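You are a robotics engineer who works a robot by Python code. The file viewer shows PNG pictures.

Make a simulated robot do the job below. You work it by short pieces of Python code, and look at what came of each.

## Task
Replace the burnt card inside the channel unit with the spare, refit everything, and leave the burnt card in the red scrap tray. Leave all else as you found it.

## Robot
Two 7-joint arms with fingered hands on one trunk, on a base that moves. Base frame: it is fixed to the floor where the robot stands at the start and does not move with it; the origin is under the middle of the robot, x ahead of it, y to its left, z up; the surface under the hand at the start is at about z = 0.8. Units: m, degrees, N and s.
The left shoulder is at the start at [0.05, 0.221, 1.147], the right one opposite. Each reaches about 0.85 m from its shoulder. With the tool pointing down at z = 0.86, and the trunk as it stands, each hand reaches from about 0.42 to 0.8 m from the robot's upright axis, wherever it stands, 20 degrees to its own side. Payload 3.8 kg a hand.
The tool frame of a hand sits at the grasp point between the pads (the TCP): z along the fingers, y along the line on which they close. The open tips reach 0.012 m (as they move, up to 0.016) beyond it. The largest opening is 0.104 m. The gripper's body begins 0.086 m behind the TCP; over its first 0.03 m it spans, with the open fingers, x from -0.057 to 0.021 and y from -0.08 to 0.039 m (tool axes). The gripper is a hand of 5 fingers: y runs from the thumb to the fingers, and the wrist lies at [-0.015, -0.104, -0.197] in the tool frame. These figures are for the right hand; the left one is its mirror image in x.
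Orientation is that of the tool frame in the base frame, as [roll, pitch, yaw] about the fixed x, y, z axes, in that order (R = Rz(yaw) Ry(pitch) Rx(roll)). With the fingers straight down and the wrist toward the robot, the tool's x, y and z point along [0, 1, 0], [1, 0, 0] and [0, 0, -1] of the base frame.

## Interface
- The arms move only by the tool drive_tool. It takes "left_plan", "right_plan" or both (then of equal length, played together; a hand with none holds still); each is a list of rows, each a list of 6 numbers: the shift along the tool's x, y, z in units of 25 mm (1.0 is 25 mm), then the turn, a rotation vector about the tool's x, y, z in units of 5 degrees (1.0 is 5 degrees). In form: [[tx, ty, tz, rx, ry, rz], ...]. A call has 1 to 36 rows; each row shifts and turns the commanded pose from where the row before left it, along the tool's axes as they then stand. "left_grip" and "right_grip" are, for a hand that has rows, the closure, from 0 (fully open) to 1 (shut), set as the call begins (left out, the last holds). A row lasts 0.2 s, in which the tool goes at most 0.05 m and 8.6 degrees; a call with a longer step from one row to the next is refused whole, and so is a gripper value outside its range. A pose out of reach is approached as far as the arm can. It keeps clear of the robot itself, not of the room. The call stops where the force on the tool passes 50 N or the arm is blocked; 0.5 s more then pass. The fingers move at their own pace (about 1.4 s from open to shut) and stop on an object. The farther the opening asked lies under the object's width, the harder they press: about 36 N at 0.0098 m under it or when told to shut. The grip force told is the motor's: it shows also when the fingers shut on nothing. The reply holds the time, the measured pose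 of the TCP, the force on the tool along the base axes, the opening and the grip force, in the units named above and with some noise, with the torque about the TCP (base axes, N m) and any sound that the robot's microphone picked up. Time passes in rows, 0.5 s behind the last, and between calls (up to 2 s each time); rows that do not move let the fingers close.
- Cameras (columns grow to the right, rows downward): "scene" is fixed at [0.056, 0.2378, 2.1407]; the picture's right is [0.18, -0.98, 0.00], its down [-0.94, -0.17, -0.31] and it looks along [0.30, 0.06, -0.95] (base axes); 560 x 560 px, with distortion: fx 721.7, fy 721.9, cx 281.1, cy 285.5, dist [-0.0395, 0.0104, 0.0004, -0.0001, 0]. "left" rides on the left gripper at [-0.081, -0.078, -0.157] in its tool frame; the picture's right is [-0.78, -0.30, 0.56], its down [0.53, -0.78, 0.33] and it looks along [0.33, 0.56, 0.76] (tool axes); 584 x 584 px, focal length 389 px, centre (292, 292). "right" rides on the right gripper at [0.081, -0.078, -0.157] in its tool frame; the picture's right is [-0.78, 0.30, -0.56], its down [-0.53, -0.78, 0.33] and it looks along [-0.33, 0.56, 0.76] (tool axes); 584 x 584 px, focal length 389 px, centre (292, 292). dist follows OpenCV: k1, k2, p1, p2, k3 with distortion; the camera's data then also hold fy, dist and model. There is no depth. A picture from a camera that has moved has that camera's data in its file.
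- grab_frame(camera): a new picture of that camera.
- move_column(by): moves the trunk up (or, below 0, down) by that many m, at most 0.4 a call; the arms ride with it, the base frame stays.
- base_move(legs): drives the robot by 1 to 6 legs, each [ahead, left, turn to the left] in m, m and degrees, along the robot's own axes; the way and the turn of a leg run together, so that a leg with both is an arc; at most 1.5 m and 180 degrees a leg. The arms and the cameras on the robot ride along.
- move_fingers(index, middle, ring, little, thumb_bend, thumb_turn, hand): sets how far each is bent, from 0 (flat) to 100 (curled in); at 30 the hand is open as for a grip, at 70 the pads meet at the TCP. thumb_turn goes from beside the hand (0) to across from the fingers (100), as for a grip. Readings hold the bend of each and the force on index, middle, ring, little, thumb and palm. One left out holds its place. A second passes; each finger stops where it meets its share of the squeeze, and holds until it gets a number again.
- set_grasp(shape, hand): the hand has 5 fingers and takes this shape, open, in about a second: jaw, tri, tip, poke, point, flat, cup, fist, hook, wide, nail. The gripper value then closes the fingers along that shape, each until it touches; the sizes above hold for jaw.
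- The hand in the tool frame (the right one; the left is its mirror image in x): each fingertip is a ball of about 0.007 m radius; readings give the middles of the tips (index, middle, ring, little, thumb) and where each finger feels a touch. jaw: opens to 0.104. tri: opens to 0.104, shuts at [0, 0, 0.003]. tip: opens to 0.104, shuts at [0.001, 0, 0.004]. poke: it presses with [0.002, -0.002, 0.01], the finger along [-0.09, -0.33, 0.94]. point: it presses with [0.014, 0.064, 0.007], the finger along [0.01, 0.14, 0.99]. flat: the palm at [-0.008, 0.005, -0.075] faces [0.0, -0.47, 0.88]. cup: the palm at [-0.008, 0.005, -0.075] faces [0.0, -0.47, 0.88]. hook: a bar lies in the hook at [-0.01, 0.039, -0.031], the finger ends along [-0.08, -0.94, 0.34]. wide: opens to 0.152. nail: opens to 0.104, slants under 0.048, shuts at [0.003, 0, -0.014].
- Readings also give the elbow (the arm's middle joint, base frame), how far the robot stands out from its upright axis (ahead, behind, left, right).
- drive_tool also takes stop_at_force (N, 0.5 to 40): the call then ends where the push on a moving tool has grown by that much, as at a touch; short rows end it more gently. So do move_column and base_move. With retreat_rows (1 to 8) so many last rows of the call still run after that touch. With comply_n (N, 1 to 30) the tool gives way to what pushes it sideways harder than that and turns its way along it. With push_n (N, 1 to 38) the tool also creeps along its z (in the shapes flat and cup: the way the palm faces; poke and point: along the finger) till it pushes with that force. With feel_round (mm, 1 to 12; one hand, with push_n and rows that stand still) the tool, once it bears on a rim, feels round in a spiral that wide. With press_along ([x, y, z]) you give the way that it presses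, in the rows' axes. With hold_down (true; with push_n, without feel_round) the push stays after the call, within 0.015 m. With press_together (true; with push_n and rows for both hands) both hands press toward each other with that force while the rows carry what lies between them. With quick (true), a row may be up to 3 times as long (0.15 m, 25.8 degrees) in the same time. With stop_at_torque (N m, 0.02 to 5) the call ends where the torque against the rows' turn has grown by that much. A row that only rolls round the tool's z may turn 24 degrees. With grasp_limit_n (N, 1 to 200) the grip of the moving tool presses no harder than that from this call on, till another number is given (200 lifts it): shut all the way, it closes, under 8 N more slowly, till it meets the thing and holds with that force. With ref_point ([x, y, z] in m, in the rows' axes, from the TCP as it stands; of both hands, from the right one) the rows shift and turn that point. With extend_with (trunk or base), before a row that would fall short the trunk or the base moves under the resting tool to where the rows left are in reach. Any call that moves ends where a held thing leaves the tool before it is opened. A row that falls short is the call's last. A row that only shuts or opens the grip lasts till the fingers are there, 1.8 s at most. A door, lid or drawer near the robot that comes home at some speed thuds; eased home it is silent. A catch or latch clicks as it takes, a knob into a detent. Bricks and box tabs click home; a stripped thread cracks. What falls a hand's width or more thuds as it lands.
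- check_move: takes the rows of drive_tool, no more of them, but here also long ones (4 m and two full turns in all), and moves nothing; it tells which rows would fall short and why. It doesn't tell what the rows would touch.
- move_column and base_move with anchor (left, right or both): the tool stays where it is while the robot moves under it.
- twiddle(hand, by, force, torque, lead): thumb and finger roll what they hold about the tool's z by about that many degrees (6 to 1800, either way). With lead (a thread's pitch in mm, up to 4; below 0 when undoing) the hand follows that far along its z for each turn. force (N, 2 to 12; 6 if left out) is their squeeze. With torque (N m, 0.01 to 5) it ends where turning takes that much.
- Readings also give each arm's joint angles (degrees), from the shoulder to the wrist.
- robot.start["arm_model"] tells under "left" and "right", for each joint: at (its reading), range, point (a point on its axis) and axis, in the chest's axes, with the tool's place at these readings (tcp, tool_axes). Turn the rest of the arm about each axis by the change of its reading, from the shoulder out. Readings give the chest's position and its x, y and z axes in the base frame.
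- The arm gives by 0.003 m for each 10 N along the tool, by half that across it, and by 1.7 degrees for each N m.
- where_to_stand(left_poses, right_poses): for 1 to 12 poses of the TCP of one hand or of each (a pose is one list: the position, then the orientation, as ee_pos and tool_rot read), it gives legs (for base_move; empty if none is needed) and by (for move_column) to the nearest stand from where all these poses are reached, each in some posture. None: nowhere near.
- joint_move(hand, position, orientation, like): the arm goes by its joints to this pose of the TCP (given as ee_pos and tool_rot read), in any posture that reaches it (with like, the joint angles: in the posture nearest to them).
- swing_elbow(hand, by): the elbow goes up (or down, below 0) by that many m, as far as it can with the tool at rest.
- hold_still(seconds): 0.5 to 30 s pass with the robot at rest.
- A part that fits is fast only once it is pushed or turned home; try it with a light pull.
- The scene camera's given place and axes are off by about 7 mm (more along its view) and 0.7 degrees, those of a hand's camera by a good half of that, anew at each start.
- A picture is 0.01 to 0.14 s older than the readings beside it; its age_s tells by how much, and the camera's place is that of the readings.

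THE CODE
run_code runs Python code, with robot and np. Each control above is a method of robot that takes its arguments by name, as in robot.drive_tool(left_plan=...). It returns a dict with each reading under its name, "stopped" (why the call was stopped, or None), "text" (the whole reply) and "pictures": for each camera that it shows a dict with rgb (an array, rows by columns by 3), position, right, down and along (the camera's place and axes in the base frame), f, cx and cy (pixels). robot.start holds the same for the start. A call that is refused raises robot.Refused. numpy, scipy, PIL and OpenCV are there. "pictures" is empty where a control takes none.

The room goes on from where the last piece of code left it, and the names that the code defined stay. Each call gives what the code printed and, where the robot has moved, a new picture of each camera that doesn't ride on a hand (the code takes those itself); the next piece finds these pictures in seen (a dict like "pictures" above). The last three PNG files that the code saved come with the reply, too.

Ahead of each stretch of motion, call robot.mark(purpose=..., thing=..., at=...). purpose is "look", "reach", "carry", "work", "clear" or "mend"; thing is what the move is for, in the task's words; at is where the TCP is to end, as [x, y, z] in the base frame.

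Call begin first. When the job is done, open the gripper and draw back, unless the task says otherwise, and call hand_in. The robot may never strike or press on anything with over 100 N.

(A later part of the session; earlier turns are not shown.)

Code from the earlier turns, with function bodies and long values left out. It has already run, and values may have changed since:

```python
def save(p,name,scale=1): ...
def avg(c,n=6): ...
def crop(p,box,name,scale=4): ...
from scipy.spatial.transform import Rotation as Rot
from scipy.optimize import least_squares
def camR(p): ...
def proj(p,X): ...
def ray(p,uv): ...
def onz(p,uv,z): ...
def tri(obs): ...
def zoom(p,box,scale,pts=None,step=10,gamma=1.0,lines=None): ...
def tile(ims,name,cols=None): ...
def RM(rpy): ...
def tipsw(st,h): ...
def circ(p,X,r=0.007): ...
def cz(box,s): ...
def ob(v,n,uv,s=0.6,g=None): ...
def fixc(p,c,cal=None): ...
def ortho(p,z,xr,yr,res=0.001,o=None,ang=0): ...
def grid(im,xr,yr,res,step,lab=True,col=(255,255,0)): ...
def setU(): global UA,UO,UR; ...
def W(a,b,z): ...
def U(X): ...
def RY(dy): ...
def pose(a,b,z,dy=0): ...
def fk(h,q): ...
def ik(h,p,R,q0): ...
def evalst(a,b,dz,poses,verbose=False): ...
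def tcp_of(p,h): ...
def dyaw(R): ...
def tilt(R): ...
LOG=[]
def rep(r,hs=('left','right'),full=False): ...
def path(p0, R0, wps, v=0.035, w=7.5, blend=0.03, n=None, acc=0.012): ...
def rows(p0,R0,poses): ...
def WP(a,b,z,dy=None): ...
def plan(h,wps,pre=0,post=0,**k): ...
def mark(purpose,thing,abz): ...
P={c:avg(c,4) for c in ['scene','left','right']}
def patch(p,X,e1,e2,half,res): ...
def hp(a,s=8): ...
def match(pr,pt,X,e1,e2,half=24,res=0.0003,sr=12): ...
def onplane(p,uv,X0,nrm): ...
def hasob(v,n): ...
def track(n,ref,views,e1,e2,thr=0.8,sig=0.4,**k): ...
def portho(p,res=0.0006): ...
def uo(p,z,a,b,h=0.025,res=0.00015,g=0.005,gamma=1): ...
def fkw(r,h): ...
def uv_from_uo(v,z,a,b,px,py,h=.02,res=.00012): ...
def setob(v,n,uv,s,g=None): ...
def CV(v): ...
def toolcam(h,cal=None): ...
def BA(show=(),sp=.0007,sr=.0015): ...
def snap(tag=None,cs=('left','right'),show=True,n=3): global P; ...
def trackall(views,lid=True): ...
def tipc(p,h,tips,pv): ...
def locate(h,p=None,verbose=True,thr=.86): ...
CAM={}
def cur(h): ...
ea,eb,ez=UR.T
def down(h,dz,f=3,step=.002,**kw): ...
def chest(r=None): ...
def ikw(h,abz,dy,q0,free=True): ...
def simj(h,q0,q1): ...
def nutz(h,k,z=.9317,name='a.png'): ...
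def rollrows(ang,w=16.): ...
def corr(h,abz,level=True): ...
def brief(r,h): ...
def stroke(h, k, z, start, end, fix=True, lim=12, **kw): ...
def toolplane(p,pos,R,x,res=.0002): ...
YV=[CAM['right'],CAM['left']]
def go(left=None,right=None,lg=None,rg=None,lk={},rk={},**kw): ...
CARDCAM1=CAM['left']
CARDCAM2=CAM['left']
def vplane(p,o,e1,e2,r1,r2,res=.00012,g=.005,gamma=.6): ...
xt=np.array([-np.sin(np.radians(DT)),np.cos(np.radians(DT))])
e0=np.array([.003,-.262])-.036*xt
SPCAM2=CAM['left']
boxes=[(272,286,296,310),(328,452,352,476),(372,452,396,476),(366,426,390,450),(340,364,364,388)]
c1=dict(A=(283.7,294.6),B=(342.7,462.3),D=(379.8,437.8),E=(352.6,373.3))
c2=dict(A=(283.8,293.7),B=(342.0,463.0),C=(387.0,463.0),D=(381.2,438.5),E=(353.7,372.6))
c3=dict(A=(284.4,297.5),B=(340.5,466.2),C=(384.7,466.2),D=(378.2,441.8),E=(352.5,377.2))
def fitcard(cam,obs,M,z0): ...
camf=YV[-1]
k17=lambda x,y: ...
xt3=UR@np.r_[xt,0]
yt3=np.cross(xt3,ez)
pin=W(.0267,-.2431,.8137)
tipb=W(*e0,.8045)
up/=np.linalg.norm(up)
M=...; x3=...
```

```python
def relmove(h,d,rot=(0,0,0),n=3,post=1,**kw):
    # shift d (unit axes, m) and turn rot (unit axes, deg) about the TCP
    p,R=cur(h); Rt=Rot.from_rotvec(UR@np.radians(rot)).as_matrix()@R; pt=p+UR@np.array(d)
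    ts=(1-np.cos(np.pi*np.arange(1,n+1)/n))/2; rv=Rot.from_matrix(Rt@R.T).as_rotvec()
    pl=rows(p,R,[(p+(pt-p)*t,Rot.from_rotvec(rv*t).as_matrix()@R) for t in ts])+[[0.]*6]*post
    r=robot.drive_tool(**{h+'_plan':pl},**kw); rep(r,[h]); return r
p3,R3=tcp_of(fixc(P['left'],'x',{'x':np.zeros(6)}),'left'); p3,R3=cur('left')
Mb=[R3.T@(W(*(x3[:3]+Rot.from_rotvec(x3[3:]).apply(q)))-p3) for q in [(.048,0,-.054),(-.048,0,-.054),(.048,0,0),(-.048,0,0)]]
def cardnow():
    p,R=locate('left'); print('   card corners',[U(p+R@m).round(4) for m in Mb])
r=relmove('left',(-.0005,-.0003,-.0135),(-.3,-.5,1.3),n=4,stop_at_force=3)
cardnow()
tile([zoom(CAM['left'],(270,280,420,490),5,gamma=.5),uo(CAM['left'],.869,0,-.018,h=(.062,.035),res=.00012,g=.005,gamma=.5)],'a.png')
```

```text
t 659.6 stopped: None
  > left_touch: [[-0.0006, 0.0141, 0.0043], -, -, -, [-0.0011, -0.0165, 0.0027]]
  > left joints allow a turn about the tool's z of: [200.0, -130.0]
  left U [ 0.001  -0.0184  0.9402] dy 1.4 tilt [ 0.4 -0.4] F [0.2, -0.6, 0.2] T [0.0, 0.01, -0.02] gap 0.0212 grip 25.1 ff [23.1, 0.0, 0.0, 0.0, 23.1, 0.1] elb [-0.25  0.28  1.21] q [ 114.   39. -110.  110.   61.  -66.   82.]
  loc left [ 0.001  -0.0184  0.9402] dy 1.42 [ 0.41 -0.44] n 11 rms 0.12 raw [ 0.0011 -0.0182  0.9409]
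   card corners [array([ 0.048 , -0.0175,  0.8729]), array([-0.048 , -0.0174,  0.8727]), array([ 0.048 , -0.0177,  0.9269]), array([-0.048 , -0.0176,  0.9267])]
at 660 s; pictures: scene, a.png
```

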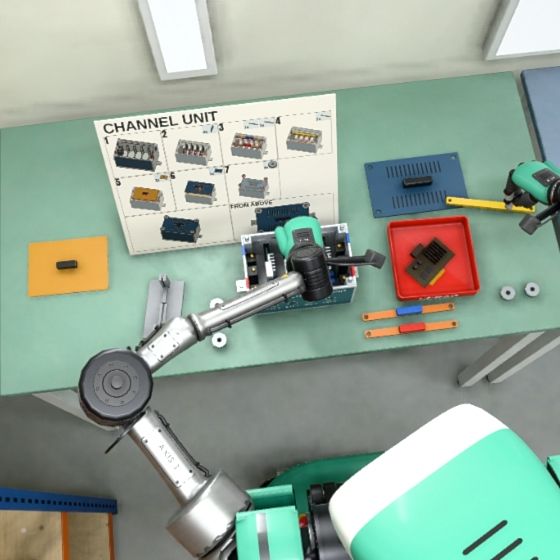

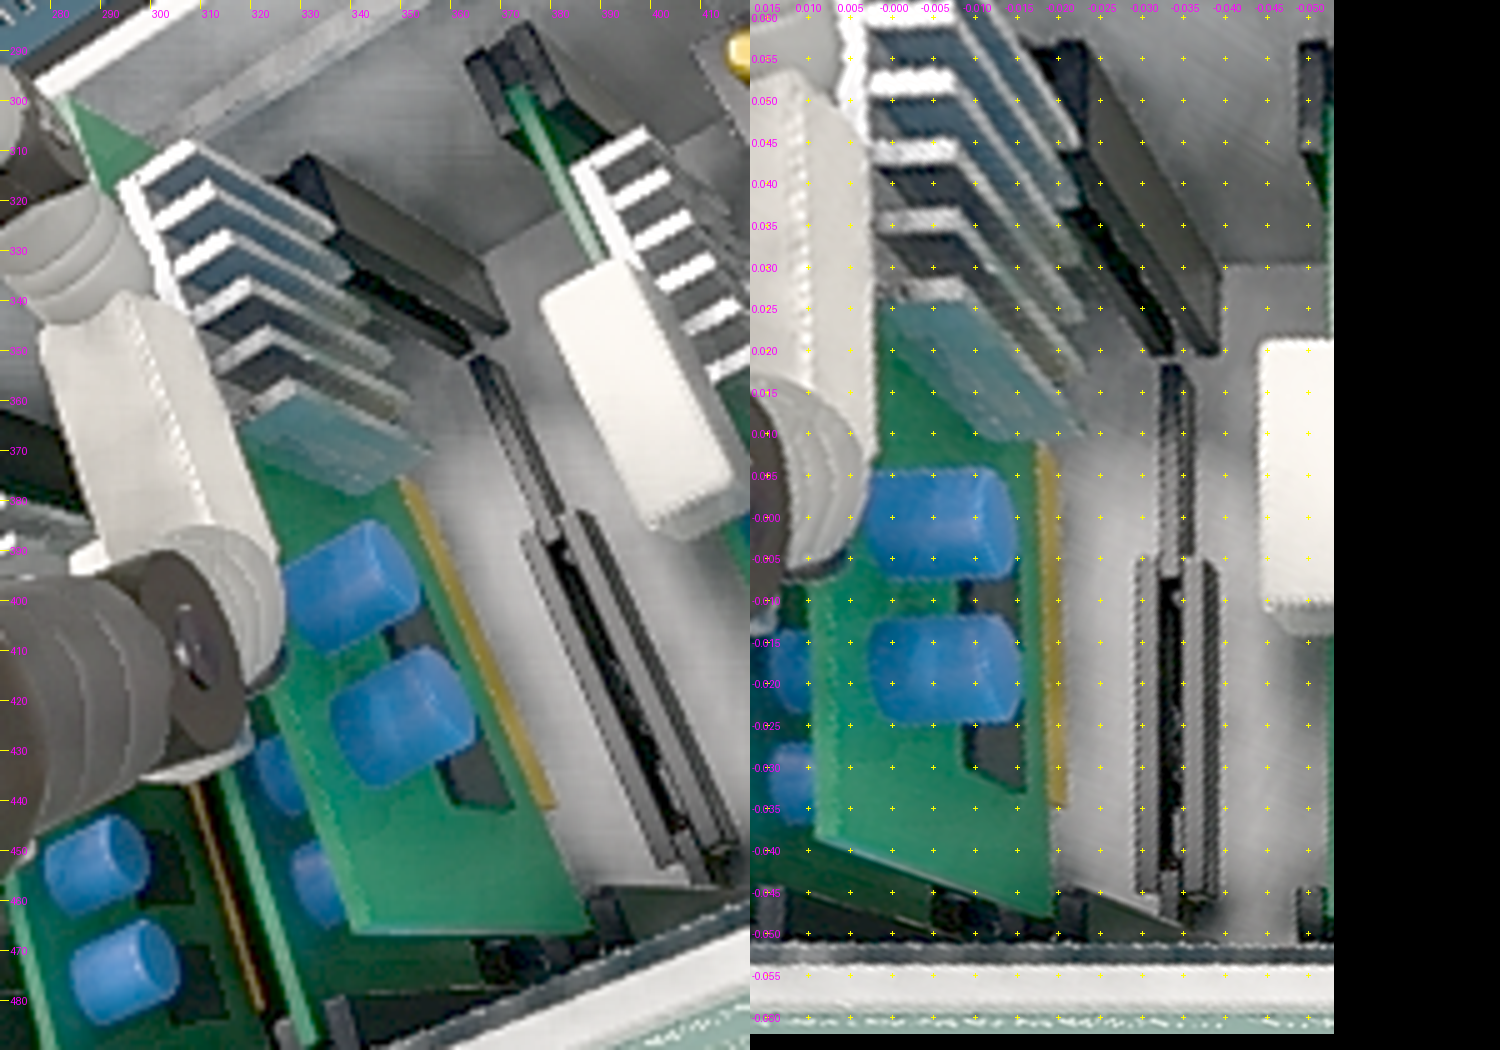

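```python
SPCAM3=CAM['left']
tile([zoom(c,b,14,gamma=g,step=4) for c,g in [(SPCAM2,.7),(SPCAM3,.7)] for b in boxes],'a.png',5)
tile([zoom(c,(250,300,340,430),7,gamma=.7) for c in (SPCAM2,SPCAM3)],'b.png')
print(LOG[-1]['left_fingertips'],LOG[-2]['left_fingertips'])
```

```text
[[-0.0009, 0.0172, 0.0037], [0.0082, -0.0024, -0.0578], [0.0252, -0.0034, -0.0661], [0.037, -0.0048, -0.0698], [-0.0006, -0.0201, 0.0039]] [[-0.0009, 0.0172, 0.0037], [0.0082, -0.0024, -0.0578], [0.0257, -0.005, -0.0651], [0.037, -0.0048, -0.0698], [-0.0003, -0.0199, 0.0034]]
at 660 s; pictures: a.png, b.png
```

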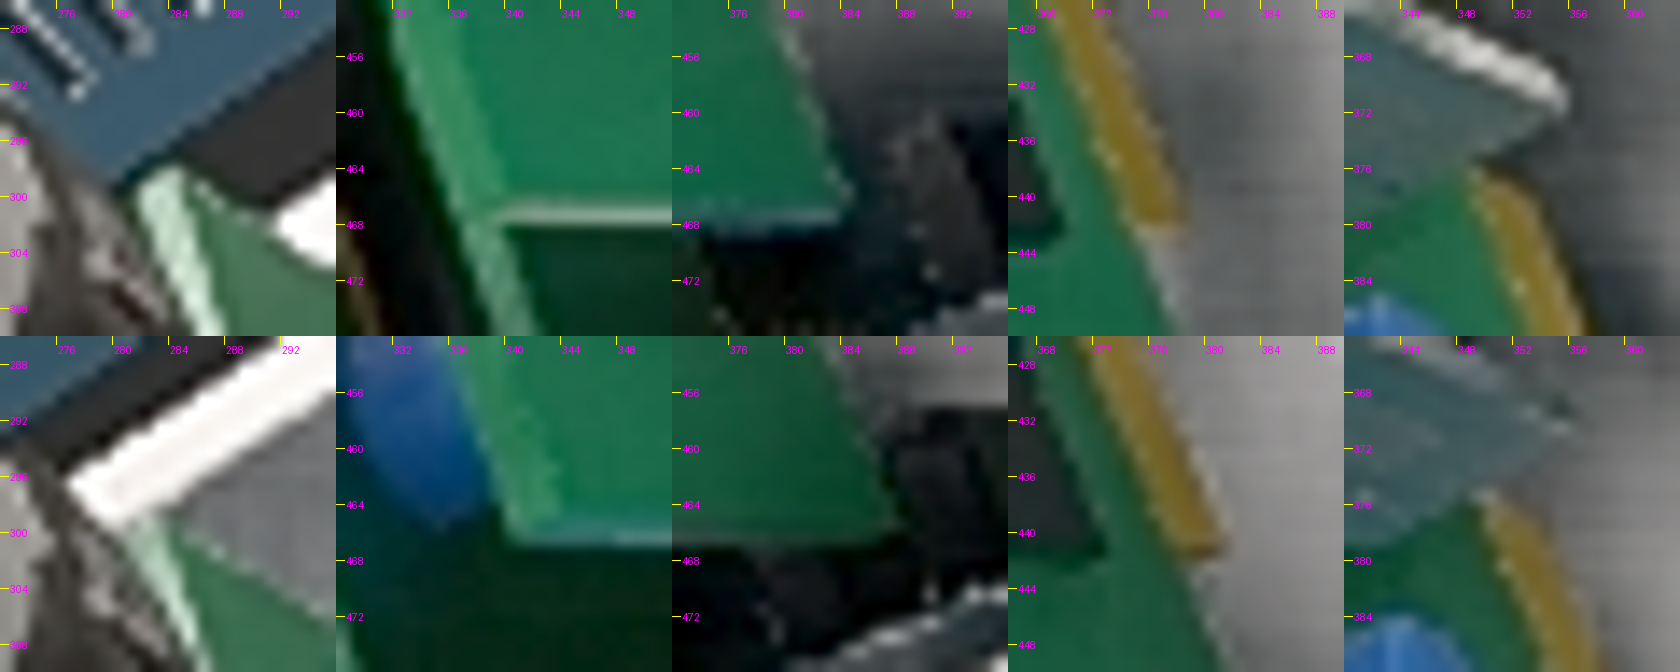

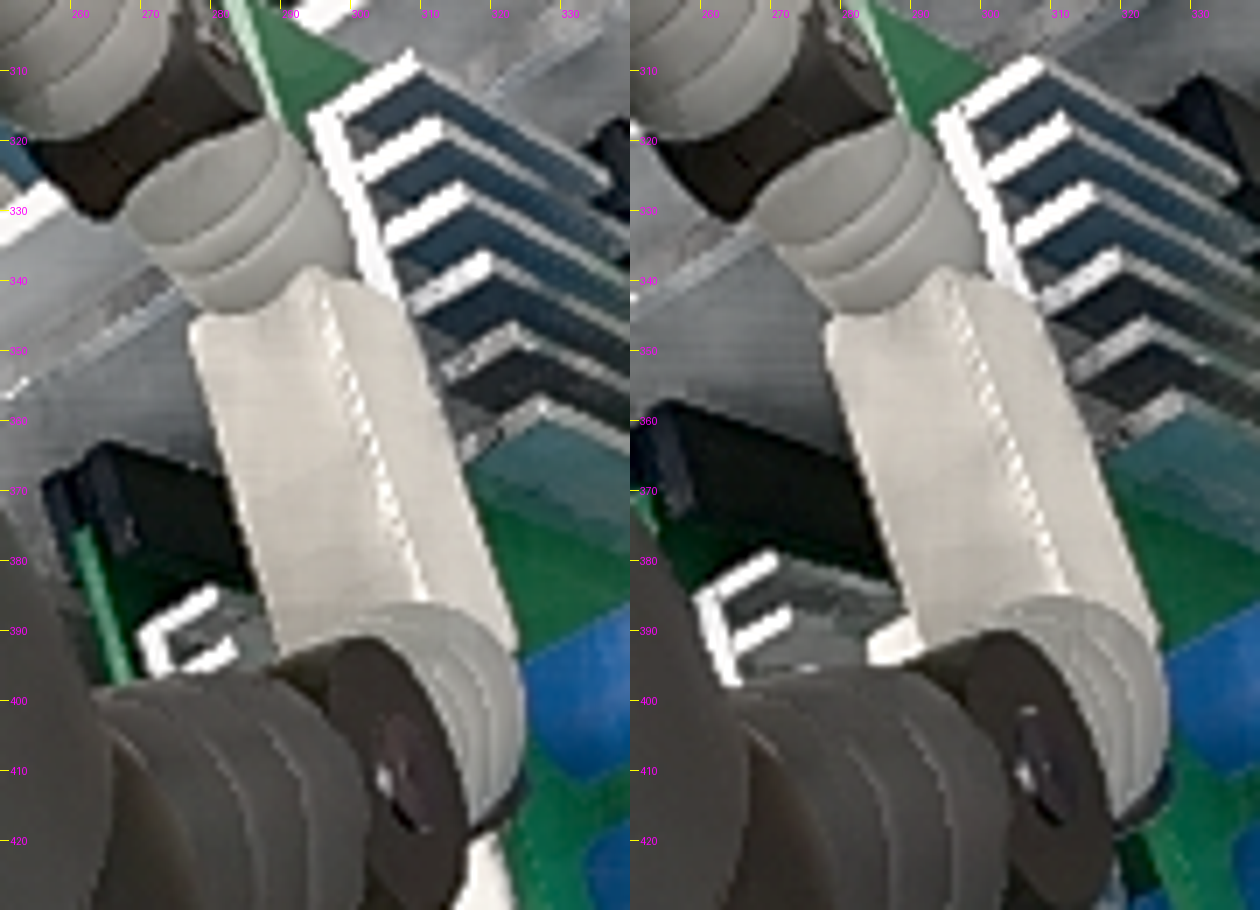

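```python
c4=dict(A=(283.0,298.4),B=(344.2,464.8),C=(388.2,465.6),D=(381.3,441.0),E=(353.2,376.9))
x4=fitcard(SPCAM3,c4,M,.9268)
p4,R4=cur('left')
Mb4=[R4.T@(W(*(x4[:3]+Rot.from_rotvec(x4[3:]).apply(q)))-p4) for q in [(.048,0,-.054),(-.048,0,-.054),(.048,0,0),(-.048,0,0)]]
print([U(p4+R4@m).round(4) for m in Mb4])
Mb=[.35*m+.65*n for m,n in zip(Mb,Mb4)]
cs=np.array([U(p4+R4@m) for m in Mb]); yaw=np.degrees((cs[0,1]-cs[1,1])/.096); mid=cs[:2].mean(0); print(yaw,mid)
mark('work','spare card: slide into the third slot',(0,-.018,.883))
r=relmove('left',(-mid[0],-.0181-mid[1],-.001),(0,0,-yaw),n=2,post=0)
r=robot.drive_tool(left_plan=[[0,0,.002/.025,0,0,0]]*8,stop_at_force=3); rep(r,['left'])
cardnow()
tile([zoom(CAM['left'],(270,280,420,490),5,gamma=.5),uo(CAM['left'],.869,0,-.018,h=(.062,.035),res=.00012,g=.005,gamma=.5)],'a.png')
```

```text
pos [-0.0001 -0.0182  0.9268] rot [-0.05  0.07  1.74] sd [0.14 0.21 0.37] [0.19 0.16 0.16] res [-0.  -0.2  0.   0.1 -0.  -0.5 -0.1  0.2  0.2  0.3]
[array([ 0.0478, -0.0168,  0.8728]), array([-0.0482, -0.0197,  0.8729]), array([ 0.0478, -0.0167,  0.9268]), array([-0.0481, -0.0196,  0.9269])]
1.115656729398869 [-0.0001 -0.018   0.8728]
t 660.3 stopped: None
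  > left_touch: [[-0.0006, 0.0133, 0.0041], -, -, -, [-0.001, -0.0162, 0.0026]]
  > left joints allow a turn about the tool's z of: [200.0, -130.0]
  left U [ 0.0008 -0.0186  0.9395] dy 0.4 tilt [ 0.4 -0.5] F [0.0, 0.6, -0.5] T [-0.02, 0.0, 0.0] gap 0.0212 grip 25.0 ff [23.1, 0.1, 0.1, 0.0, 23.1, 0.1] elb [-0.25  0.28  1.21] q [ 114.   39. -111.  110.   61.  -66.   81.]
t 662.5 stopped: None
  > left_touch: [[-0.0006, 0.0143, 0.0045], -, -, -, [-0.001, -0.017, 0.0031]]
  > left joints allow a turn about the tool's z of: [200.0, -130.0]
  left U [ 0.0015 -0.0194  0.9226] dy 0.5 tilt [ 0.4 -0.5] F [0.8, -0.3, -0.1] T [-0.02, -0.01, 0.0] gap 0.0212 grip 24.8 ff [23.1, 0.0, 0.0, 0.1, 23.2, 0.0] elb [-0.25  0.28  1.2 ] q [ 113.   38. -112.  109.   59.  -64.   83.]
  loc left [ 0.0015 -0.0194  0.9226] dy 0.47 [ 0.42 -0.46] n 8 rms 0.16 raw [ 0.0017 -0.0196  0.9224]
   card corners [array([ 0.0484, -0.0187,  0.8552]), array([-0.0476, -0.019 ,  0.8552]), array([ 0.0484, -0.0188,  0.9092]), array([-0.0476, -0.019 ,  0.9092])]
at 662 s; pictures: scene, a.png
```

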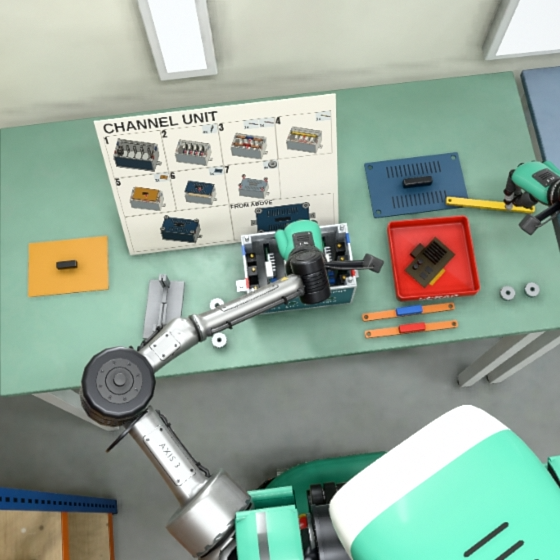

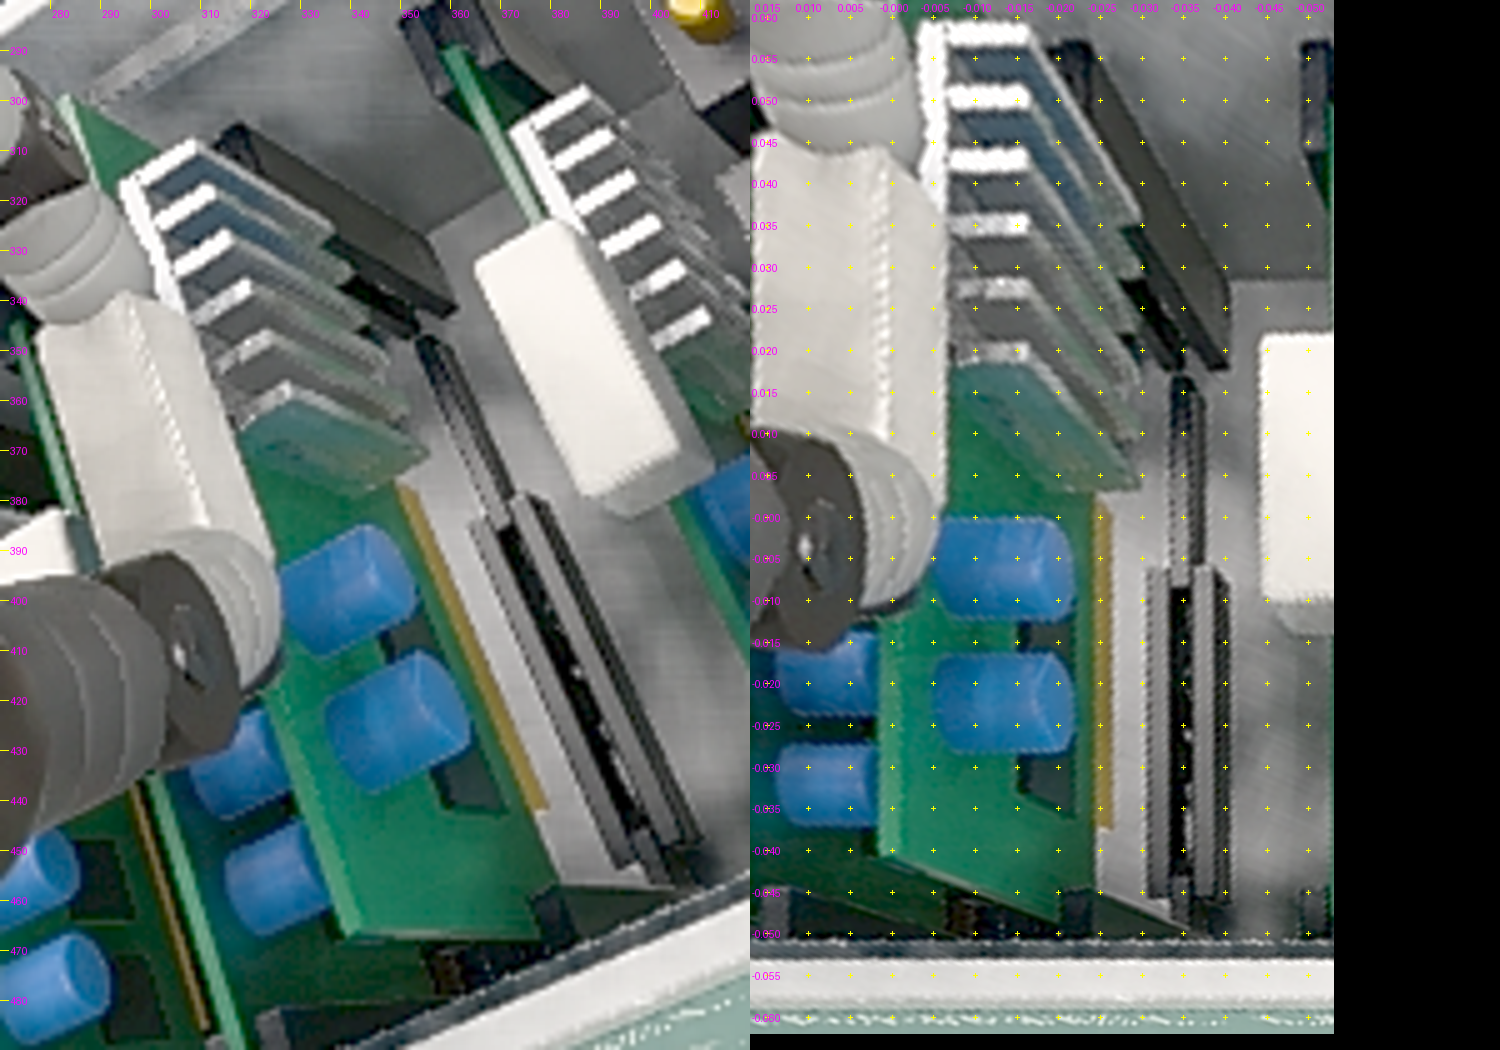

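```python
import inspect
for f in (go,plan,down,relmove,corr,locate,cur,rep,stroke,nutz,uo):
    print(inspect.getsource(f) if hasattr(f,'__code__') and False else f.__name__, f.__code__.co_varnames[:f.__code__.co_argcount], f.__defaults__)
p=robot.grab_frame(camera='left')['pictures']['left']
save(p,'l.png',1.5)
s=robot.grab_frame(camera='scene')['pictures']['scene']
save(s,'s.png',1.5)
```

```text
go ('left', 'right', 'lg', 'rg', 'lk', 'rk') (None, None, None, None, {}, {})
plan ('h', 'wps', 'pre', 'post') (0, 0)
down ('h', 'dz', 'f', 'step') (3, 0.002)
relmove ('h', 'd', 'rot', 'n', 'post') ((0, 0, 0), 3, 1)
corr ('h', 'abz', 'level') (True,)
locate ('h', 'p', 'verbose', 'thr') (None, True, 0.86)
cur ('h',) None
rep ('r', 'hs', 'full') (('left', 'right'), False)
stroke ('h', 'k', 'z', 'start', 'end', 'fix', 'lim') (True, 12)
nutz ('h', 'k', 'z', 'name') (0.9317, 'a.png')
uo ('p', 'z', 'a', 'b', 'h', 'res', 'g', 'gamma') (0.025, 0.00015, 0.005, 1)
at 662 s; pictures: l.png, s.png
```

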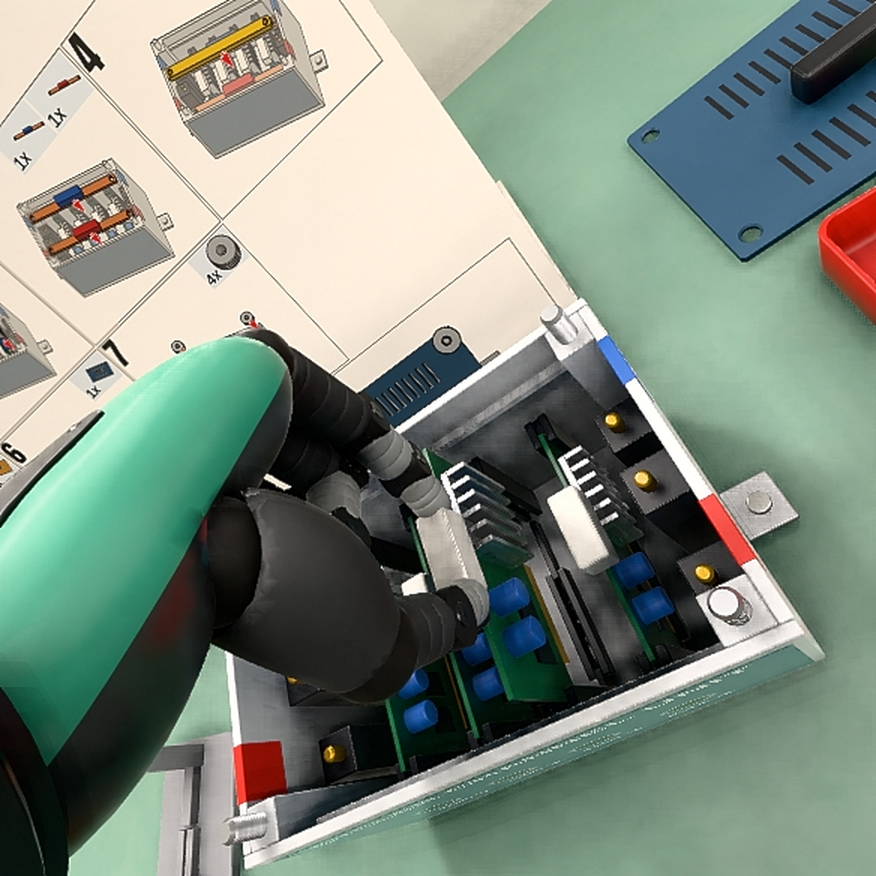

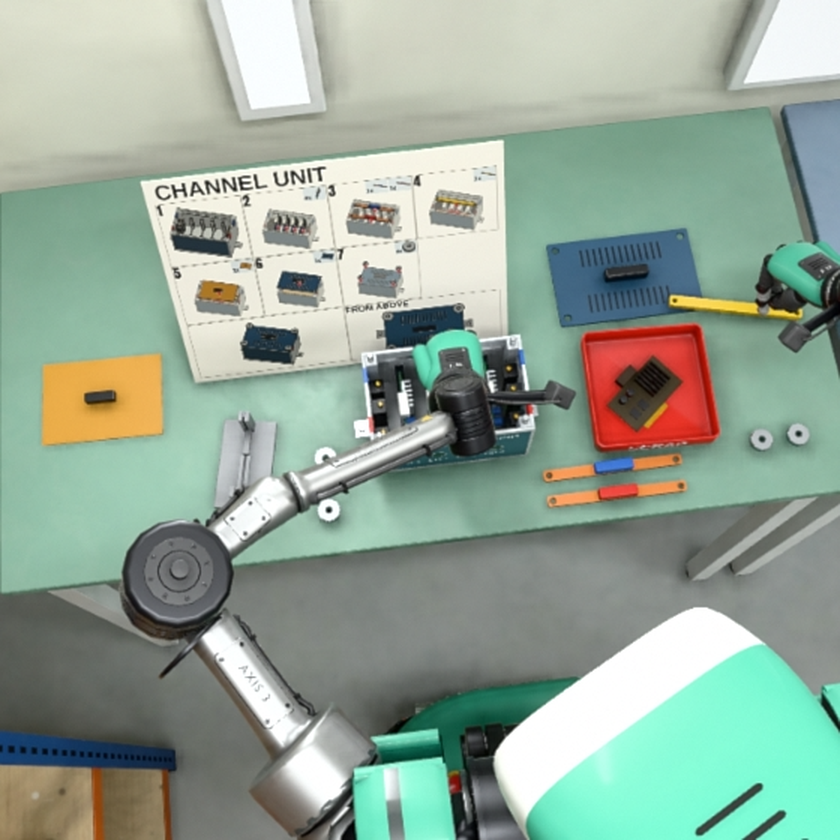

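```python
import dis
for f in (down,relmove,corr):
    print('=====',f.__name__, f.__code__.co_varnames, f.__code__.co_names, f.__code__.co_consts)
dis.dis(down)
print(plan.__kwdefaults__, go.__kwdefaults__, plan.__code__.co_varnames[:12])
```

```text
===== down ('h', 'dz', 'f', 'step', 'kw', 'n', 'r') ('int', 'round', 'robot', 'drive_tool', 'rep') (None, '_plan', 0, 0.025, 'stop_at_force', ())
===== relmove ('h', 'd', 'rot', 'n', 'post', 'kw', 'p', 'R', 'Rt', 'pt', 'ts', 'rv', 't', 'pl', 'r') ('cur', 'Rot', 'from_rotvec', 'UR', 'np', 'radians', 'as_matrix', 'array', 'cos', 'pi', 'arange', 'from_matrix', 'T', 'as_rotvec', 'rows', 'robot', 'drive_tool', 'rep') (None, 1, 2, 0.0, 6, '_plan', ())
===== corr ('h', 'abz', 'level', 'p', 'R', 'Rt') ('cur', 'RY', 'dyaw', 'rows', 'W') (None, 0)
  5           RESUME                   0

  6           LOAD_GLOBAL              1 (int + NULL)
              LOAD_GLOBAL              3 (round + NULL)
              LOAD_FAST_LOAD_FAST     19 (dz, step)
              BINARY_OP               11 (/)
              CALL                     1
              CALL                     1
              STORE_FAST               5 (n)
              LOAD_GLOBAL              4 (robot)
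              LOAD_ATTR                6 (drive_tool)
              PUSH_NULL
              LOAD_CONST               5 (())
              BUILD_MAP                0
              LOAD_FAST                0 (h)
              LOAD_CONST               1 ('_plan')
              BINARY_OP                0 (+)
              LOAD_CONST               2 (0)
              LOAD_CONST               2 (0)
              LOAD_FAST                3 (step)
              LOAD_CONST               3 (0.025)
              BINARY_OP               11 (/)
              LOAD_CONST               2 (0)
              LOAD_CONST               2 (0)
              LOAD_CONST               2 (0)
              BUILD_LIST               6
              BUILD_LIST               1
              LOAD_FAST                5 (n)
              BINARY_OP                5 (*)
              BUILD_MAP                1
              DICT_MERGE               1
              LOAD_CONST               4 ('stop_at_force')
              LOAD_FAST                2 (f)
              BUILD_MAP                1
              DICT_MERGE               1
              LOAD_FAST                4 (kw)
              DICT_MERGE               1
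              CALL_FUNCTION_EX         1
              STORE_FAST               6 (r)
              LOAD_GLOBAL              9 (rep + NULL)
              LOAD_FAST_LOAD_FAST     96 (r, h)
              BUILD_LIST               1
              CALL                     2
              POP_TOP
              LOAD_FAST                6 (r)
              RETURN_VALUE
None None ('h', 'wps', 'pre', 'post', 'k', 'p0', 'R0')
at 662 s; pictures: none, as the robot has not moved
```

```python
mark('work','spare card',(0.0015,-0.0184,0.8834))
pl=[[0.00025/0.025,0,0.004/0.025,0,0,0]]*4+[[0,0,0.004/0.025,0,0,0]]*3+[[0,0,0.002/0.025,0,0,0]]*7
r=robot.drive_tool(left_plan=pl,stop_at_force=7,grasp_limit_n=25)
rep(r,['left'])
print(r['text'])
p=r['pictures'].get('left') or robot.grab_frame(camera='left')['pictures']['left']
save(p,'l.png',1.5)
```

```text
t 665.6 stopped: None
  > left_touch: [[-0.0002, 0.0145, 0.0037], -, -, -, [-0.0014, -0.0163, 0.0027]]
  > left joints allow a turn about the tool's z of: [200.0, -130.0]
  > heard: snap
  left U [ 0.0013 -0.0187  0.8845] dy 0.4 tilt [ 0.5 -0.5] F [-1.0, -0.6, 5.4] T [-0.01, 0.03, 0.02] gap 0.0211 grip 25.0 ff [23.4, 0.0, 0.0, 0.0, 24.9, 0.0] elb [-0.24  0.28  1.19] q [ 108.   38. -114.  108.   53.  -62.   86.]
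clock: 665.6
left_ee_pos: [0.5066, 0.2853, 0.8836]
left_tool_rot: [179.6, 0.7, 107.5]
left_contact_force: [-1.0, -0.6, 5.4]
left_ft_torque: [-0.01, 0.03, 0.02]
left_finger_gap: 0.0211
left_finger_force: 25.0
left_shape: tip
left_bend: [61.0, 100.0, 100.0, 100.0, 59.0, 100.0]
left_finger forces: [23.4, 0.0, 0.0, 0.0, 24.9, 0.0]
left_fingertips: [[-0.0009, 0.0172, 0.0037], [0.0082, -0.0024, -0.0578], [0.0252, -0.0034, -0.0661], [0.037, -0.0048, -0.0698], [-0.0007, -0.0209, 0.0031]]
left_touch: [[-0.0002, 0.0145, 0.0037], -, -, -, [-0.0014, -0.0163, 0.0027]]
left_joint angles: [108.1, 37.6, -113.5, 108.2, 52.9, -62.0, 85.5]
left_elbow: [0.1838, 0.4969, 1.1856]
right_ee_pos: [0.6732, -0.0751, 0.9249]
right_tool_rot: [-180.0, -0.5, 126.1]
right_contact_force: [0.2, 0.6, -0.7]
right_ft_torque: [-0.02, -0.04, -0.03]
right_finger_gap: 0.0
right_finger_force: 19.8
right_shape: tri
right_bend: [71.0, 74.0, 100.0, 100.0, 72.0, 100.0]
right_finger forces: [0.0, 0.1, 0.1, 0.0, 0.0, 0.0]
right_fingertips: [[0.0099, -0.0001, 0.0026], [-0.0104, -0.0049, -0.0005], [-0.0256, -0.0044, -0.0652], [-0.0372, -0.0055, -0.0704], [0.0001, 0.0082, -0.0026]]
right_joint angles: [95.5, 65.3, -92.0, 90.9, -95.7, 49.3, -171.5]
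right_elbow: [0.3381, -0.35, 1.1454]
left joints allow a turn about the tool's z of: [200.0, -130.0]
trunk travel left (down, up): [-0.227, 0.229]
robot x, y, heading: [0.0135, 0.0479, 17.1]
stands out: [0.645, 0.358, 0.45, 0.538]
chest position: [0.0199, 0.0488, 1.1579]
chest axes: [[0.9478, 0.2891, -0.1342], [-0.2918, 0.9565, 0.0001], [0.1284, 0.0391, 0.991]]
heard: snap
at 666 s; pictures: scene, l.png
```

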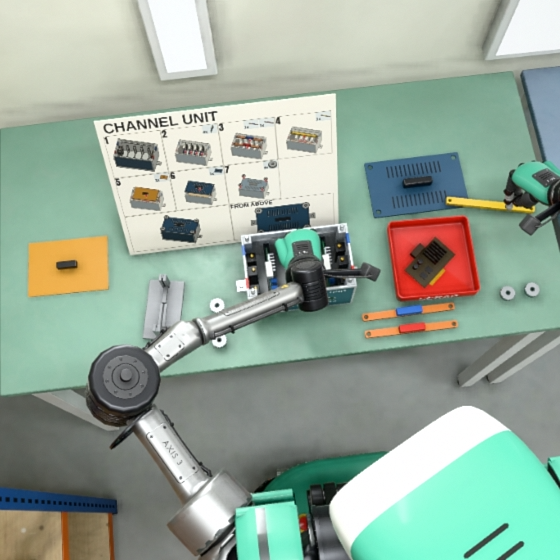

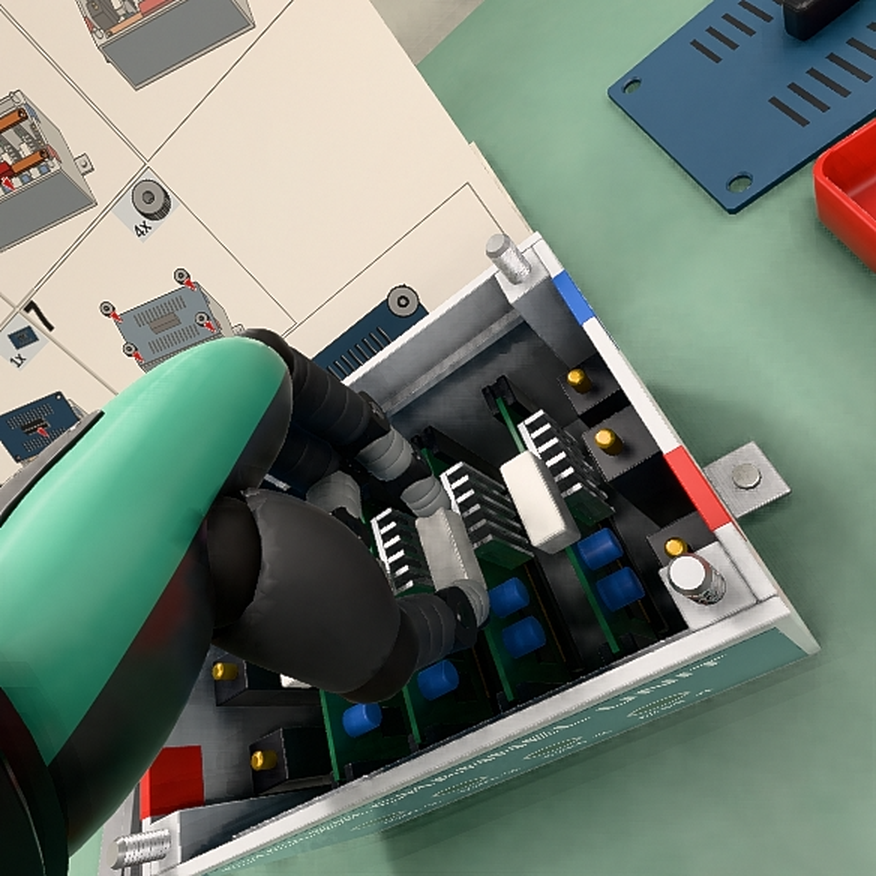

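```python
mark('work','spare card',(0.0015,-0.0184,0.8834))
Z=[0]*6
r=robot.drive_tool(left_plan=[[0,0,0.0012/0.025,0,0,0]]*2+[Z]*2,stop_at_force=15)
rep(r,['left'])
z1=U(np.array(r['left_ee_pos']))
f=r['left_contact_force'][2]
up=(f+4)*0.0003
r=robot.drive_tool(left_plan=[[0,0,-up/3/0.025,0,0,0]]*3+[Z]*2)
rep(r,['left'])
print(up)
p=robot.grab_frame(camera='left')['pictures']['left']
save(p,'l.png',1.5)
```

```text
t 666.6 stopped: None
  > left_mean force: [-1.87, -0.46, 9.41]
  > left_touch: [[-0.0018, 0.0137, 0.0037], -, -, -, [-0.0013, -0.0157, 0.0029]]
  > right_mean force: [-0.27, -0.47, -0.01]
  > left joints allow a turn about the tool's z of: [200.0, -130.0]
  left U [ 0.0013 -0.0186  0.8841] dy 0.4 tilt [ 0.6 -0.6] F [-2.1, -0.2, 9.2] T [0.01, 0.03, 0.02] gap 0.0211 grip 25.0 ff [23.6, 0.0, 0.0, 0.0, 25.5, 0.0] elb [-0.24  0.28  1.19] q [ 108.   38. -114.  108.   53.  -62.   86.]
t 667.7 stopped: None
  > left_mean force: [-0.83, 0.18, 3.24]
  > left_touch: [[-0.0012, 0.0145, 0.0041], -, -, -, [-0.0005, -0.0161, 0.0026]]
  > right_mean force: [-0.25, 0.09, -0.28]
  > left joints allow a turn about the tool's z of: [200.0, -130.0]
  left U [ 0.001  -0.0191  0.8848] dy 0.5 tilt [ 0.4 -0.6] F [-0.3, 0.8, 2.1] T [0.0, -0.03, 0.02] gap 0.0211 grip 25.3 ff [23.6, 0.0, 0.1, 0.1, 24.4, 0.0] elb [-0.25  0.27  1.19] q [ 108.   38. -113.  108.   53.  -62.   86.]
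0.003959999999999999
at 668 s; pictures: scene, l.png
```

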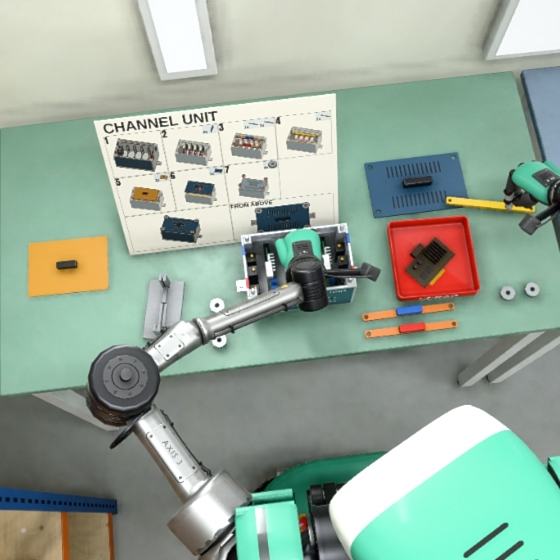

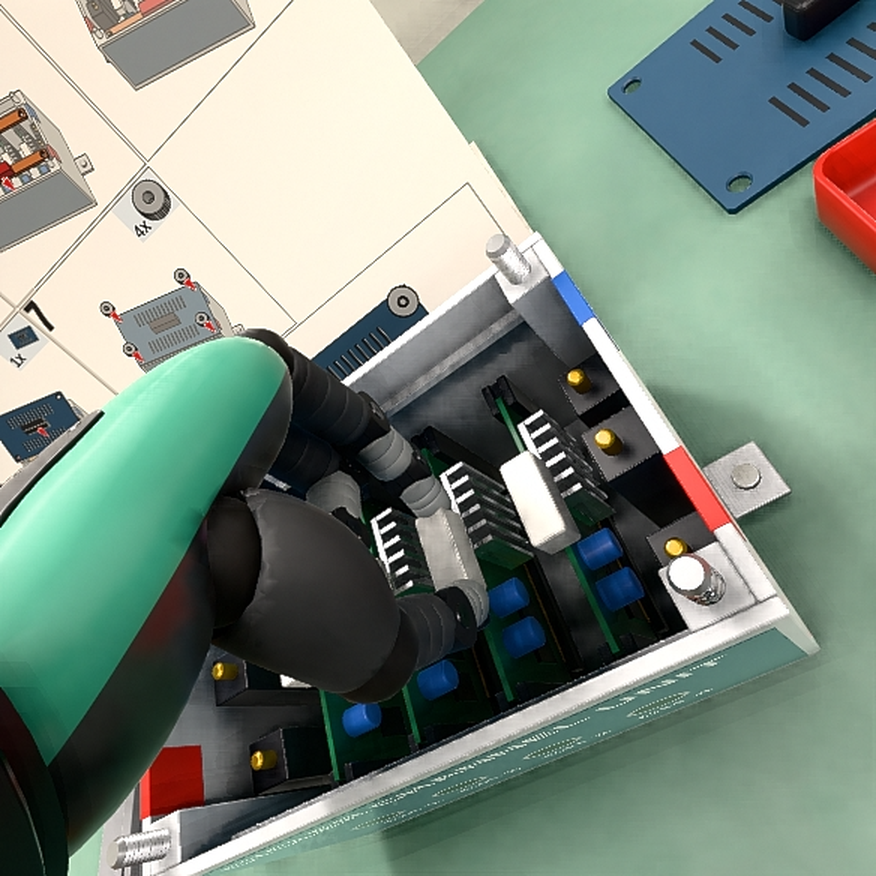

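```python
r=robot.drive_tool(left_plan=[[0,0,-0.001/0.025,0,0,0]]*3+[Z]*3)
rep(r,['left'])
locate('left')
p=CAM['left']
tile([uo(p,0.885,0,-0.03,0.05,0.0002,0.01,0.8),uo(p,0.870,0,-0.02,0.05,0.0002,0.01,0.7)],'a.png',2)
```

```text
t 669.0 stopped: None
  > left_mean force: [-0.52, -0.04, -1.02]
  > left_touch: [[-0.0004, 0.0142, 0.0039], -, -, -, [-0.0011, -0.0156, 0.0026]]
  > right_mean force: [0.33, 0.27, 0.36]
  > left joints allow a turn about the tool's z of: [200.0, -130.0]
  left U [ 0.001  -0.0191  0.8852] dy 0.5 tilt [ 0.4 -0.5] F [0.0, 0.4, -1.6] T [-0.01, -0.03, 0.01] gap 0.0211 grip 25.3 ff [23.3, 0.0, 0.0, 0.0, 23.7, 0.1] elb [-0.24  0.28  1.18] q [ 108.   38. -113.  108.   53.  -62.   85.]
  loc left [ 0.001  -0.0191  0.8852] dy 0.53 [ 0.36 -0.51] n 8 rms 0.13 raw [ 0.0014 -0.0199  0.8846]
at 669 s; pictures: scene, a.png
```

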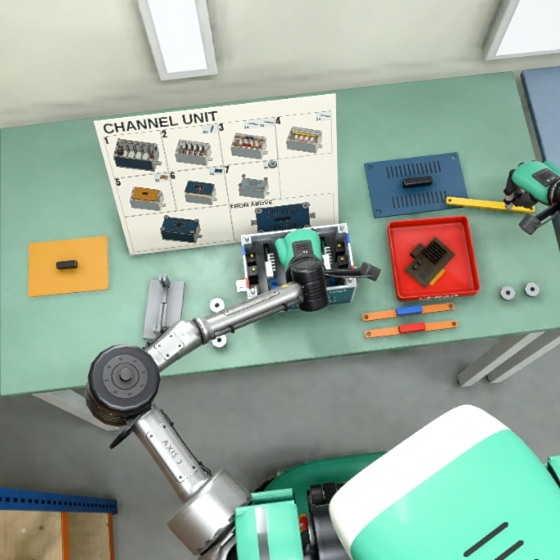

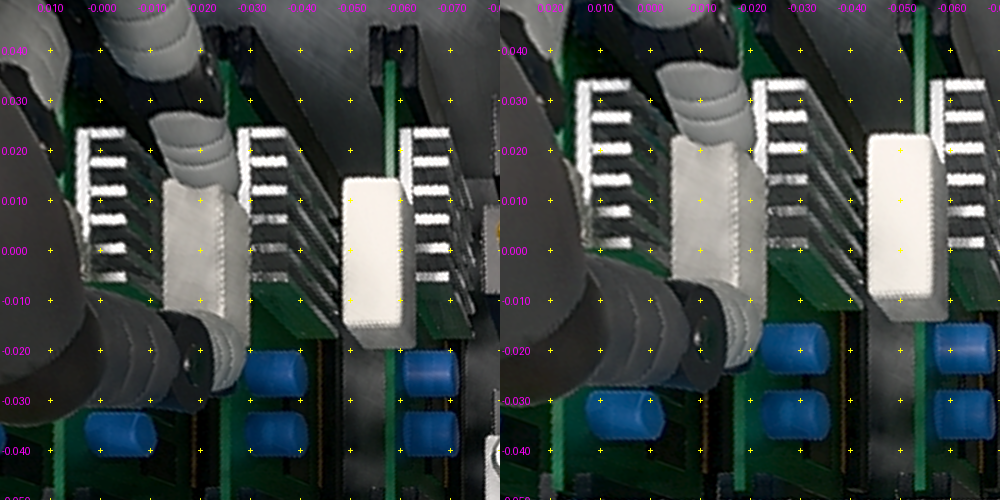

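```python
r=robot.drive_tool(left_plan=[[0,0,-0.001/0.025,0,0,0]]*2+[Z]*3)
rep(r,['left'])
p=avg('left',3) 
print(type(p))
# look at the parked bars from the scene camera
s=fixc(robot.grab_frame(camera='scene')['pictures']['scene'],'scene')
tile([uo(s,0.817,-0.11,-0.205,0.11,0.0004,0.02)],'a.png',1)
```

```text
t 670.2 stopped: None
  > left_mean force: [-0.44, -1.12, -5.92]
  > left_touch: [[-0.0012, 0.0138, 0.0046], -, -, -, [-0.0005, -0.016, 0.003]]
  > right_mean force: [0.0, 0.17, 0.02]
  > left joints allow a turn about the tool's z of: [200.0, -130.0]
  left U [ 0.0015 -0.0185  0.8855] dy 0.4 tilt [ 0.4 -0.5] F [-0.5, -1.9, -6.6] T [-0.02, -0.02, -0.02] gap 0.0208 grip 25.2 ff [22.4, 0.1, 0.1, 0.1, 23.2, 0.0] elb [-0.25  0.27  1.19] q [ 110.   38. -115.  109.   54.  -62.   86.]
<class 'dict'>
at 670 s; pictures: scene, a.png
```

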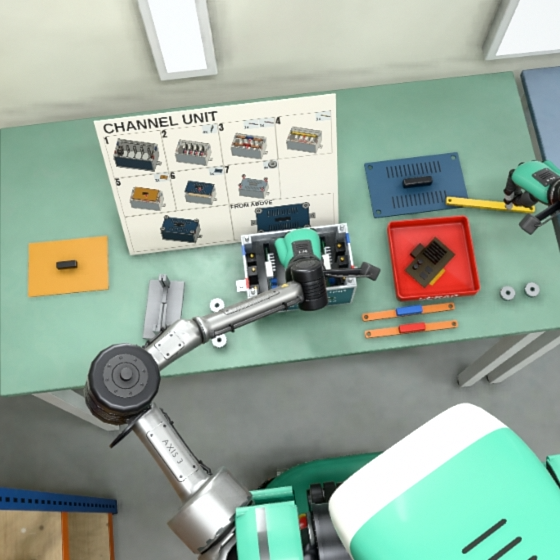

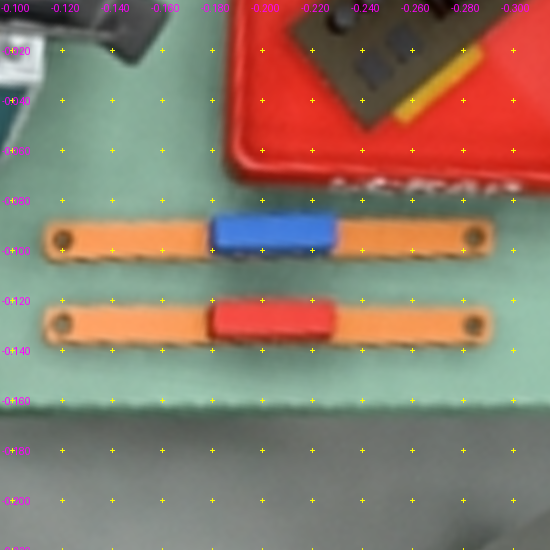

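```python
mark('clear','spare card',(0.001,-0.019,0.945))
r=robot.drive_tool(left_plan=[[0,0,0.002/0.025,0,0,0],Z,Z]+[[0,0,-d/0.025,0,0,0] for d in (0.006,0.014,0.02,0.022)],left_grip=0.59)
rep(r,['left'])
mark('reach','blue bus bar',(-0.0927,-0.2067,0.818))
r=go(left=[WP(-0.015,-0.05,0.968,-15),WP(-0.085,-0.19,0.955,-85),WP(-0.0927,-0.2067,0.845,-90)],lg=0.385,lk=dict(post=2))
locate('left')
p=CAM['left']
save(p,'l.png',1.5)
tile([uo(p,0.818,-0.11,-0.205,0.05,0.0002,0.01),uo(p,0.804,-0.11,-0.205,0.1,0.0004,0.02)],'a.png',2)
```

```text
t 672.0 stopped: None
  > left joints allow a turn about the tool's z of: [200.0, -130.0]
  left U [ 0.0018 -0.0179  0.9469] dy 0.5 tilt [ 0.3 -0.5] F [-0.1, 0.3, -0.2] T [0.01, 0.0, 0.0] gap 0.0442 grip 0.1 ff [0.1, 0.0, 0.0, 0.0, 0.0, 0.0] elb [-0.25  0.28  1.22] q [ 116.   39. -111.  110.   62.  -66.   80.]
t 676.0 stopped: None
  > left_mean force: [-0.2, -0.41, 0.2]
  > right_mean force: [-0.13, 0.41, 0.05]
  > left joints allow a turn about the tool's z of: [90.0, -190.0]
  left U [-0.0948 -0.2069  0.8474] dy -90.2 tilt [-0.1  0.1] F [0.0, 0.4, -0.9] T [0.03, 0.01, 0.0] gap 0.0601 grip 0.0 ff [0.0, 0.1, 0.1, 0.0, 0.0, 0.0] elb [-0.21  0.19  1.12] q [  92.   20. -101.   90.  101.  -43.  -27.]
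  loc left [-0.0948 -0.2069  0.8474] dy -90.22 [-0.13  0.08] n 0 rms 0.00 raw [-0.0948 -0.2069  0.8474]
at 676 s; pictures: scene, l.png, a.png
```

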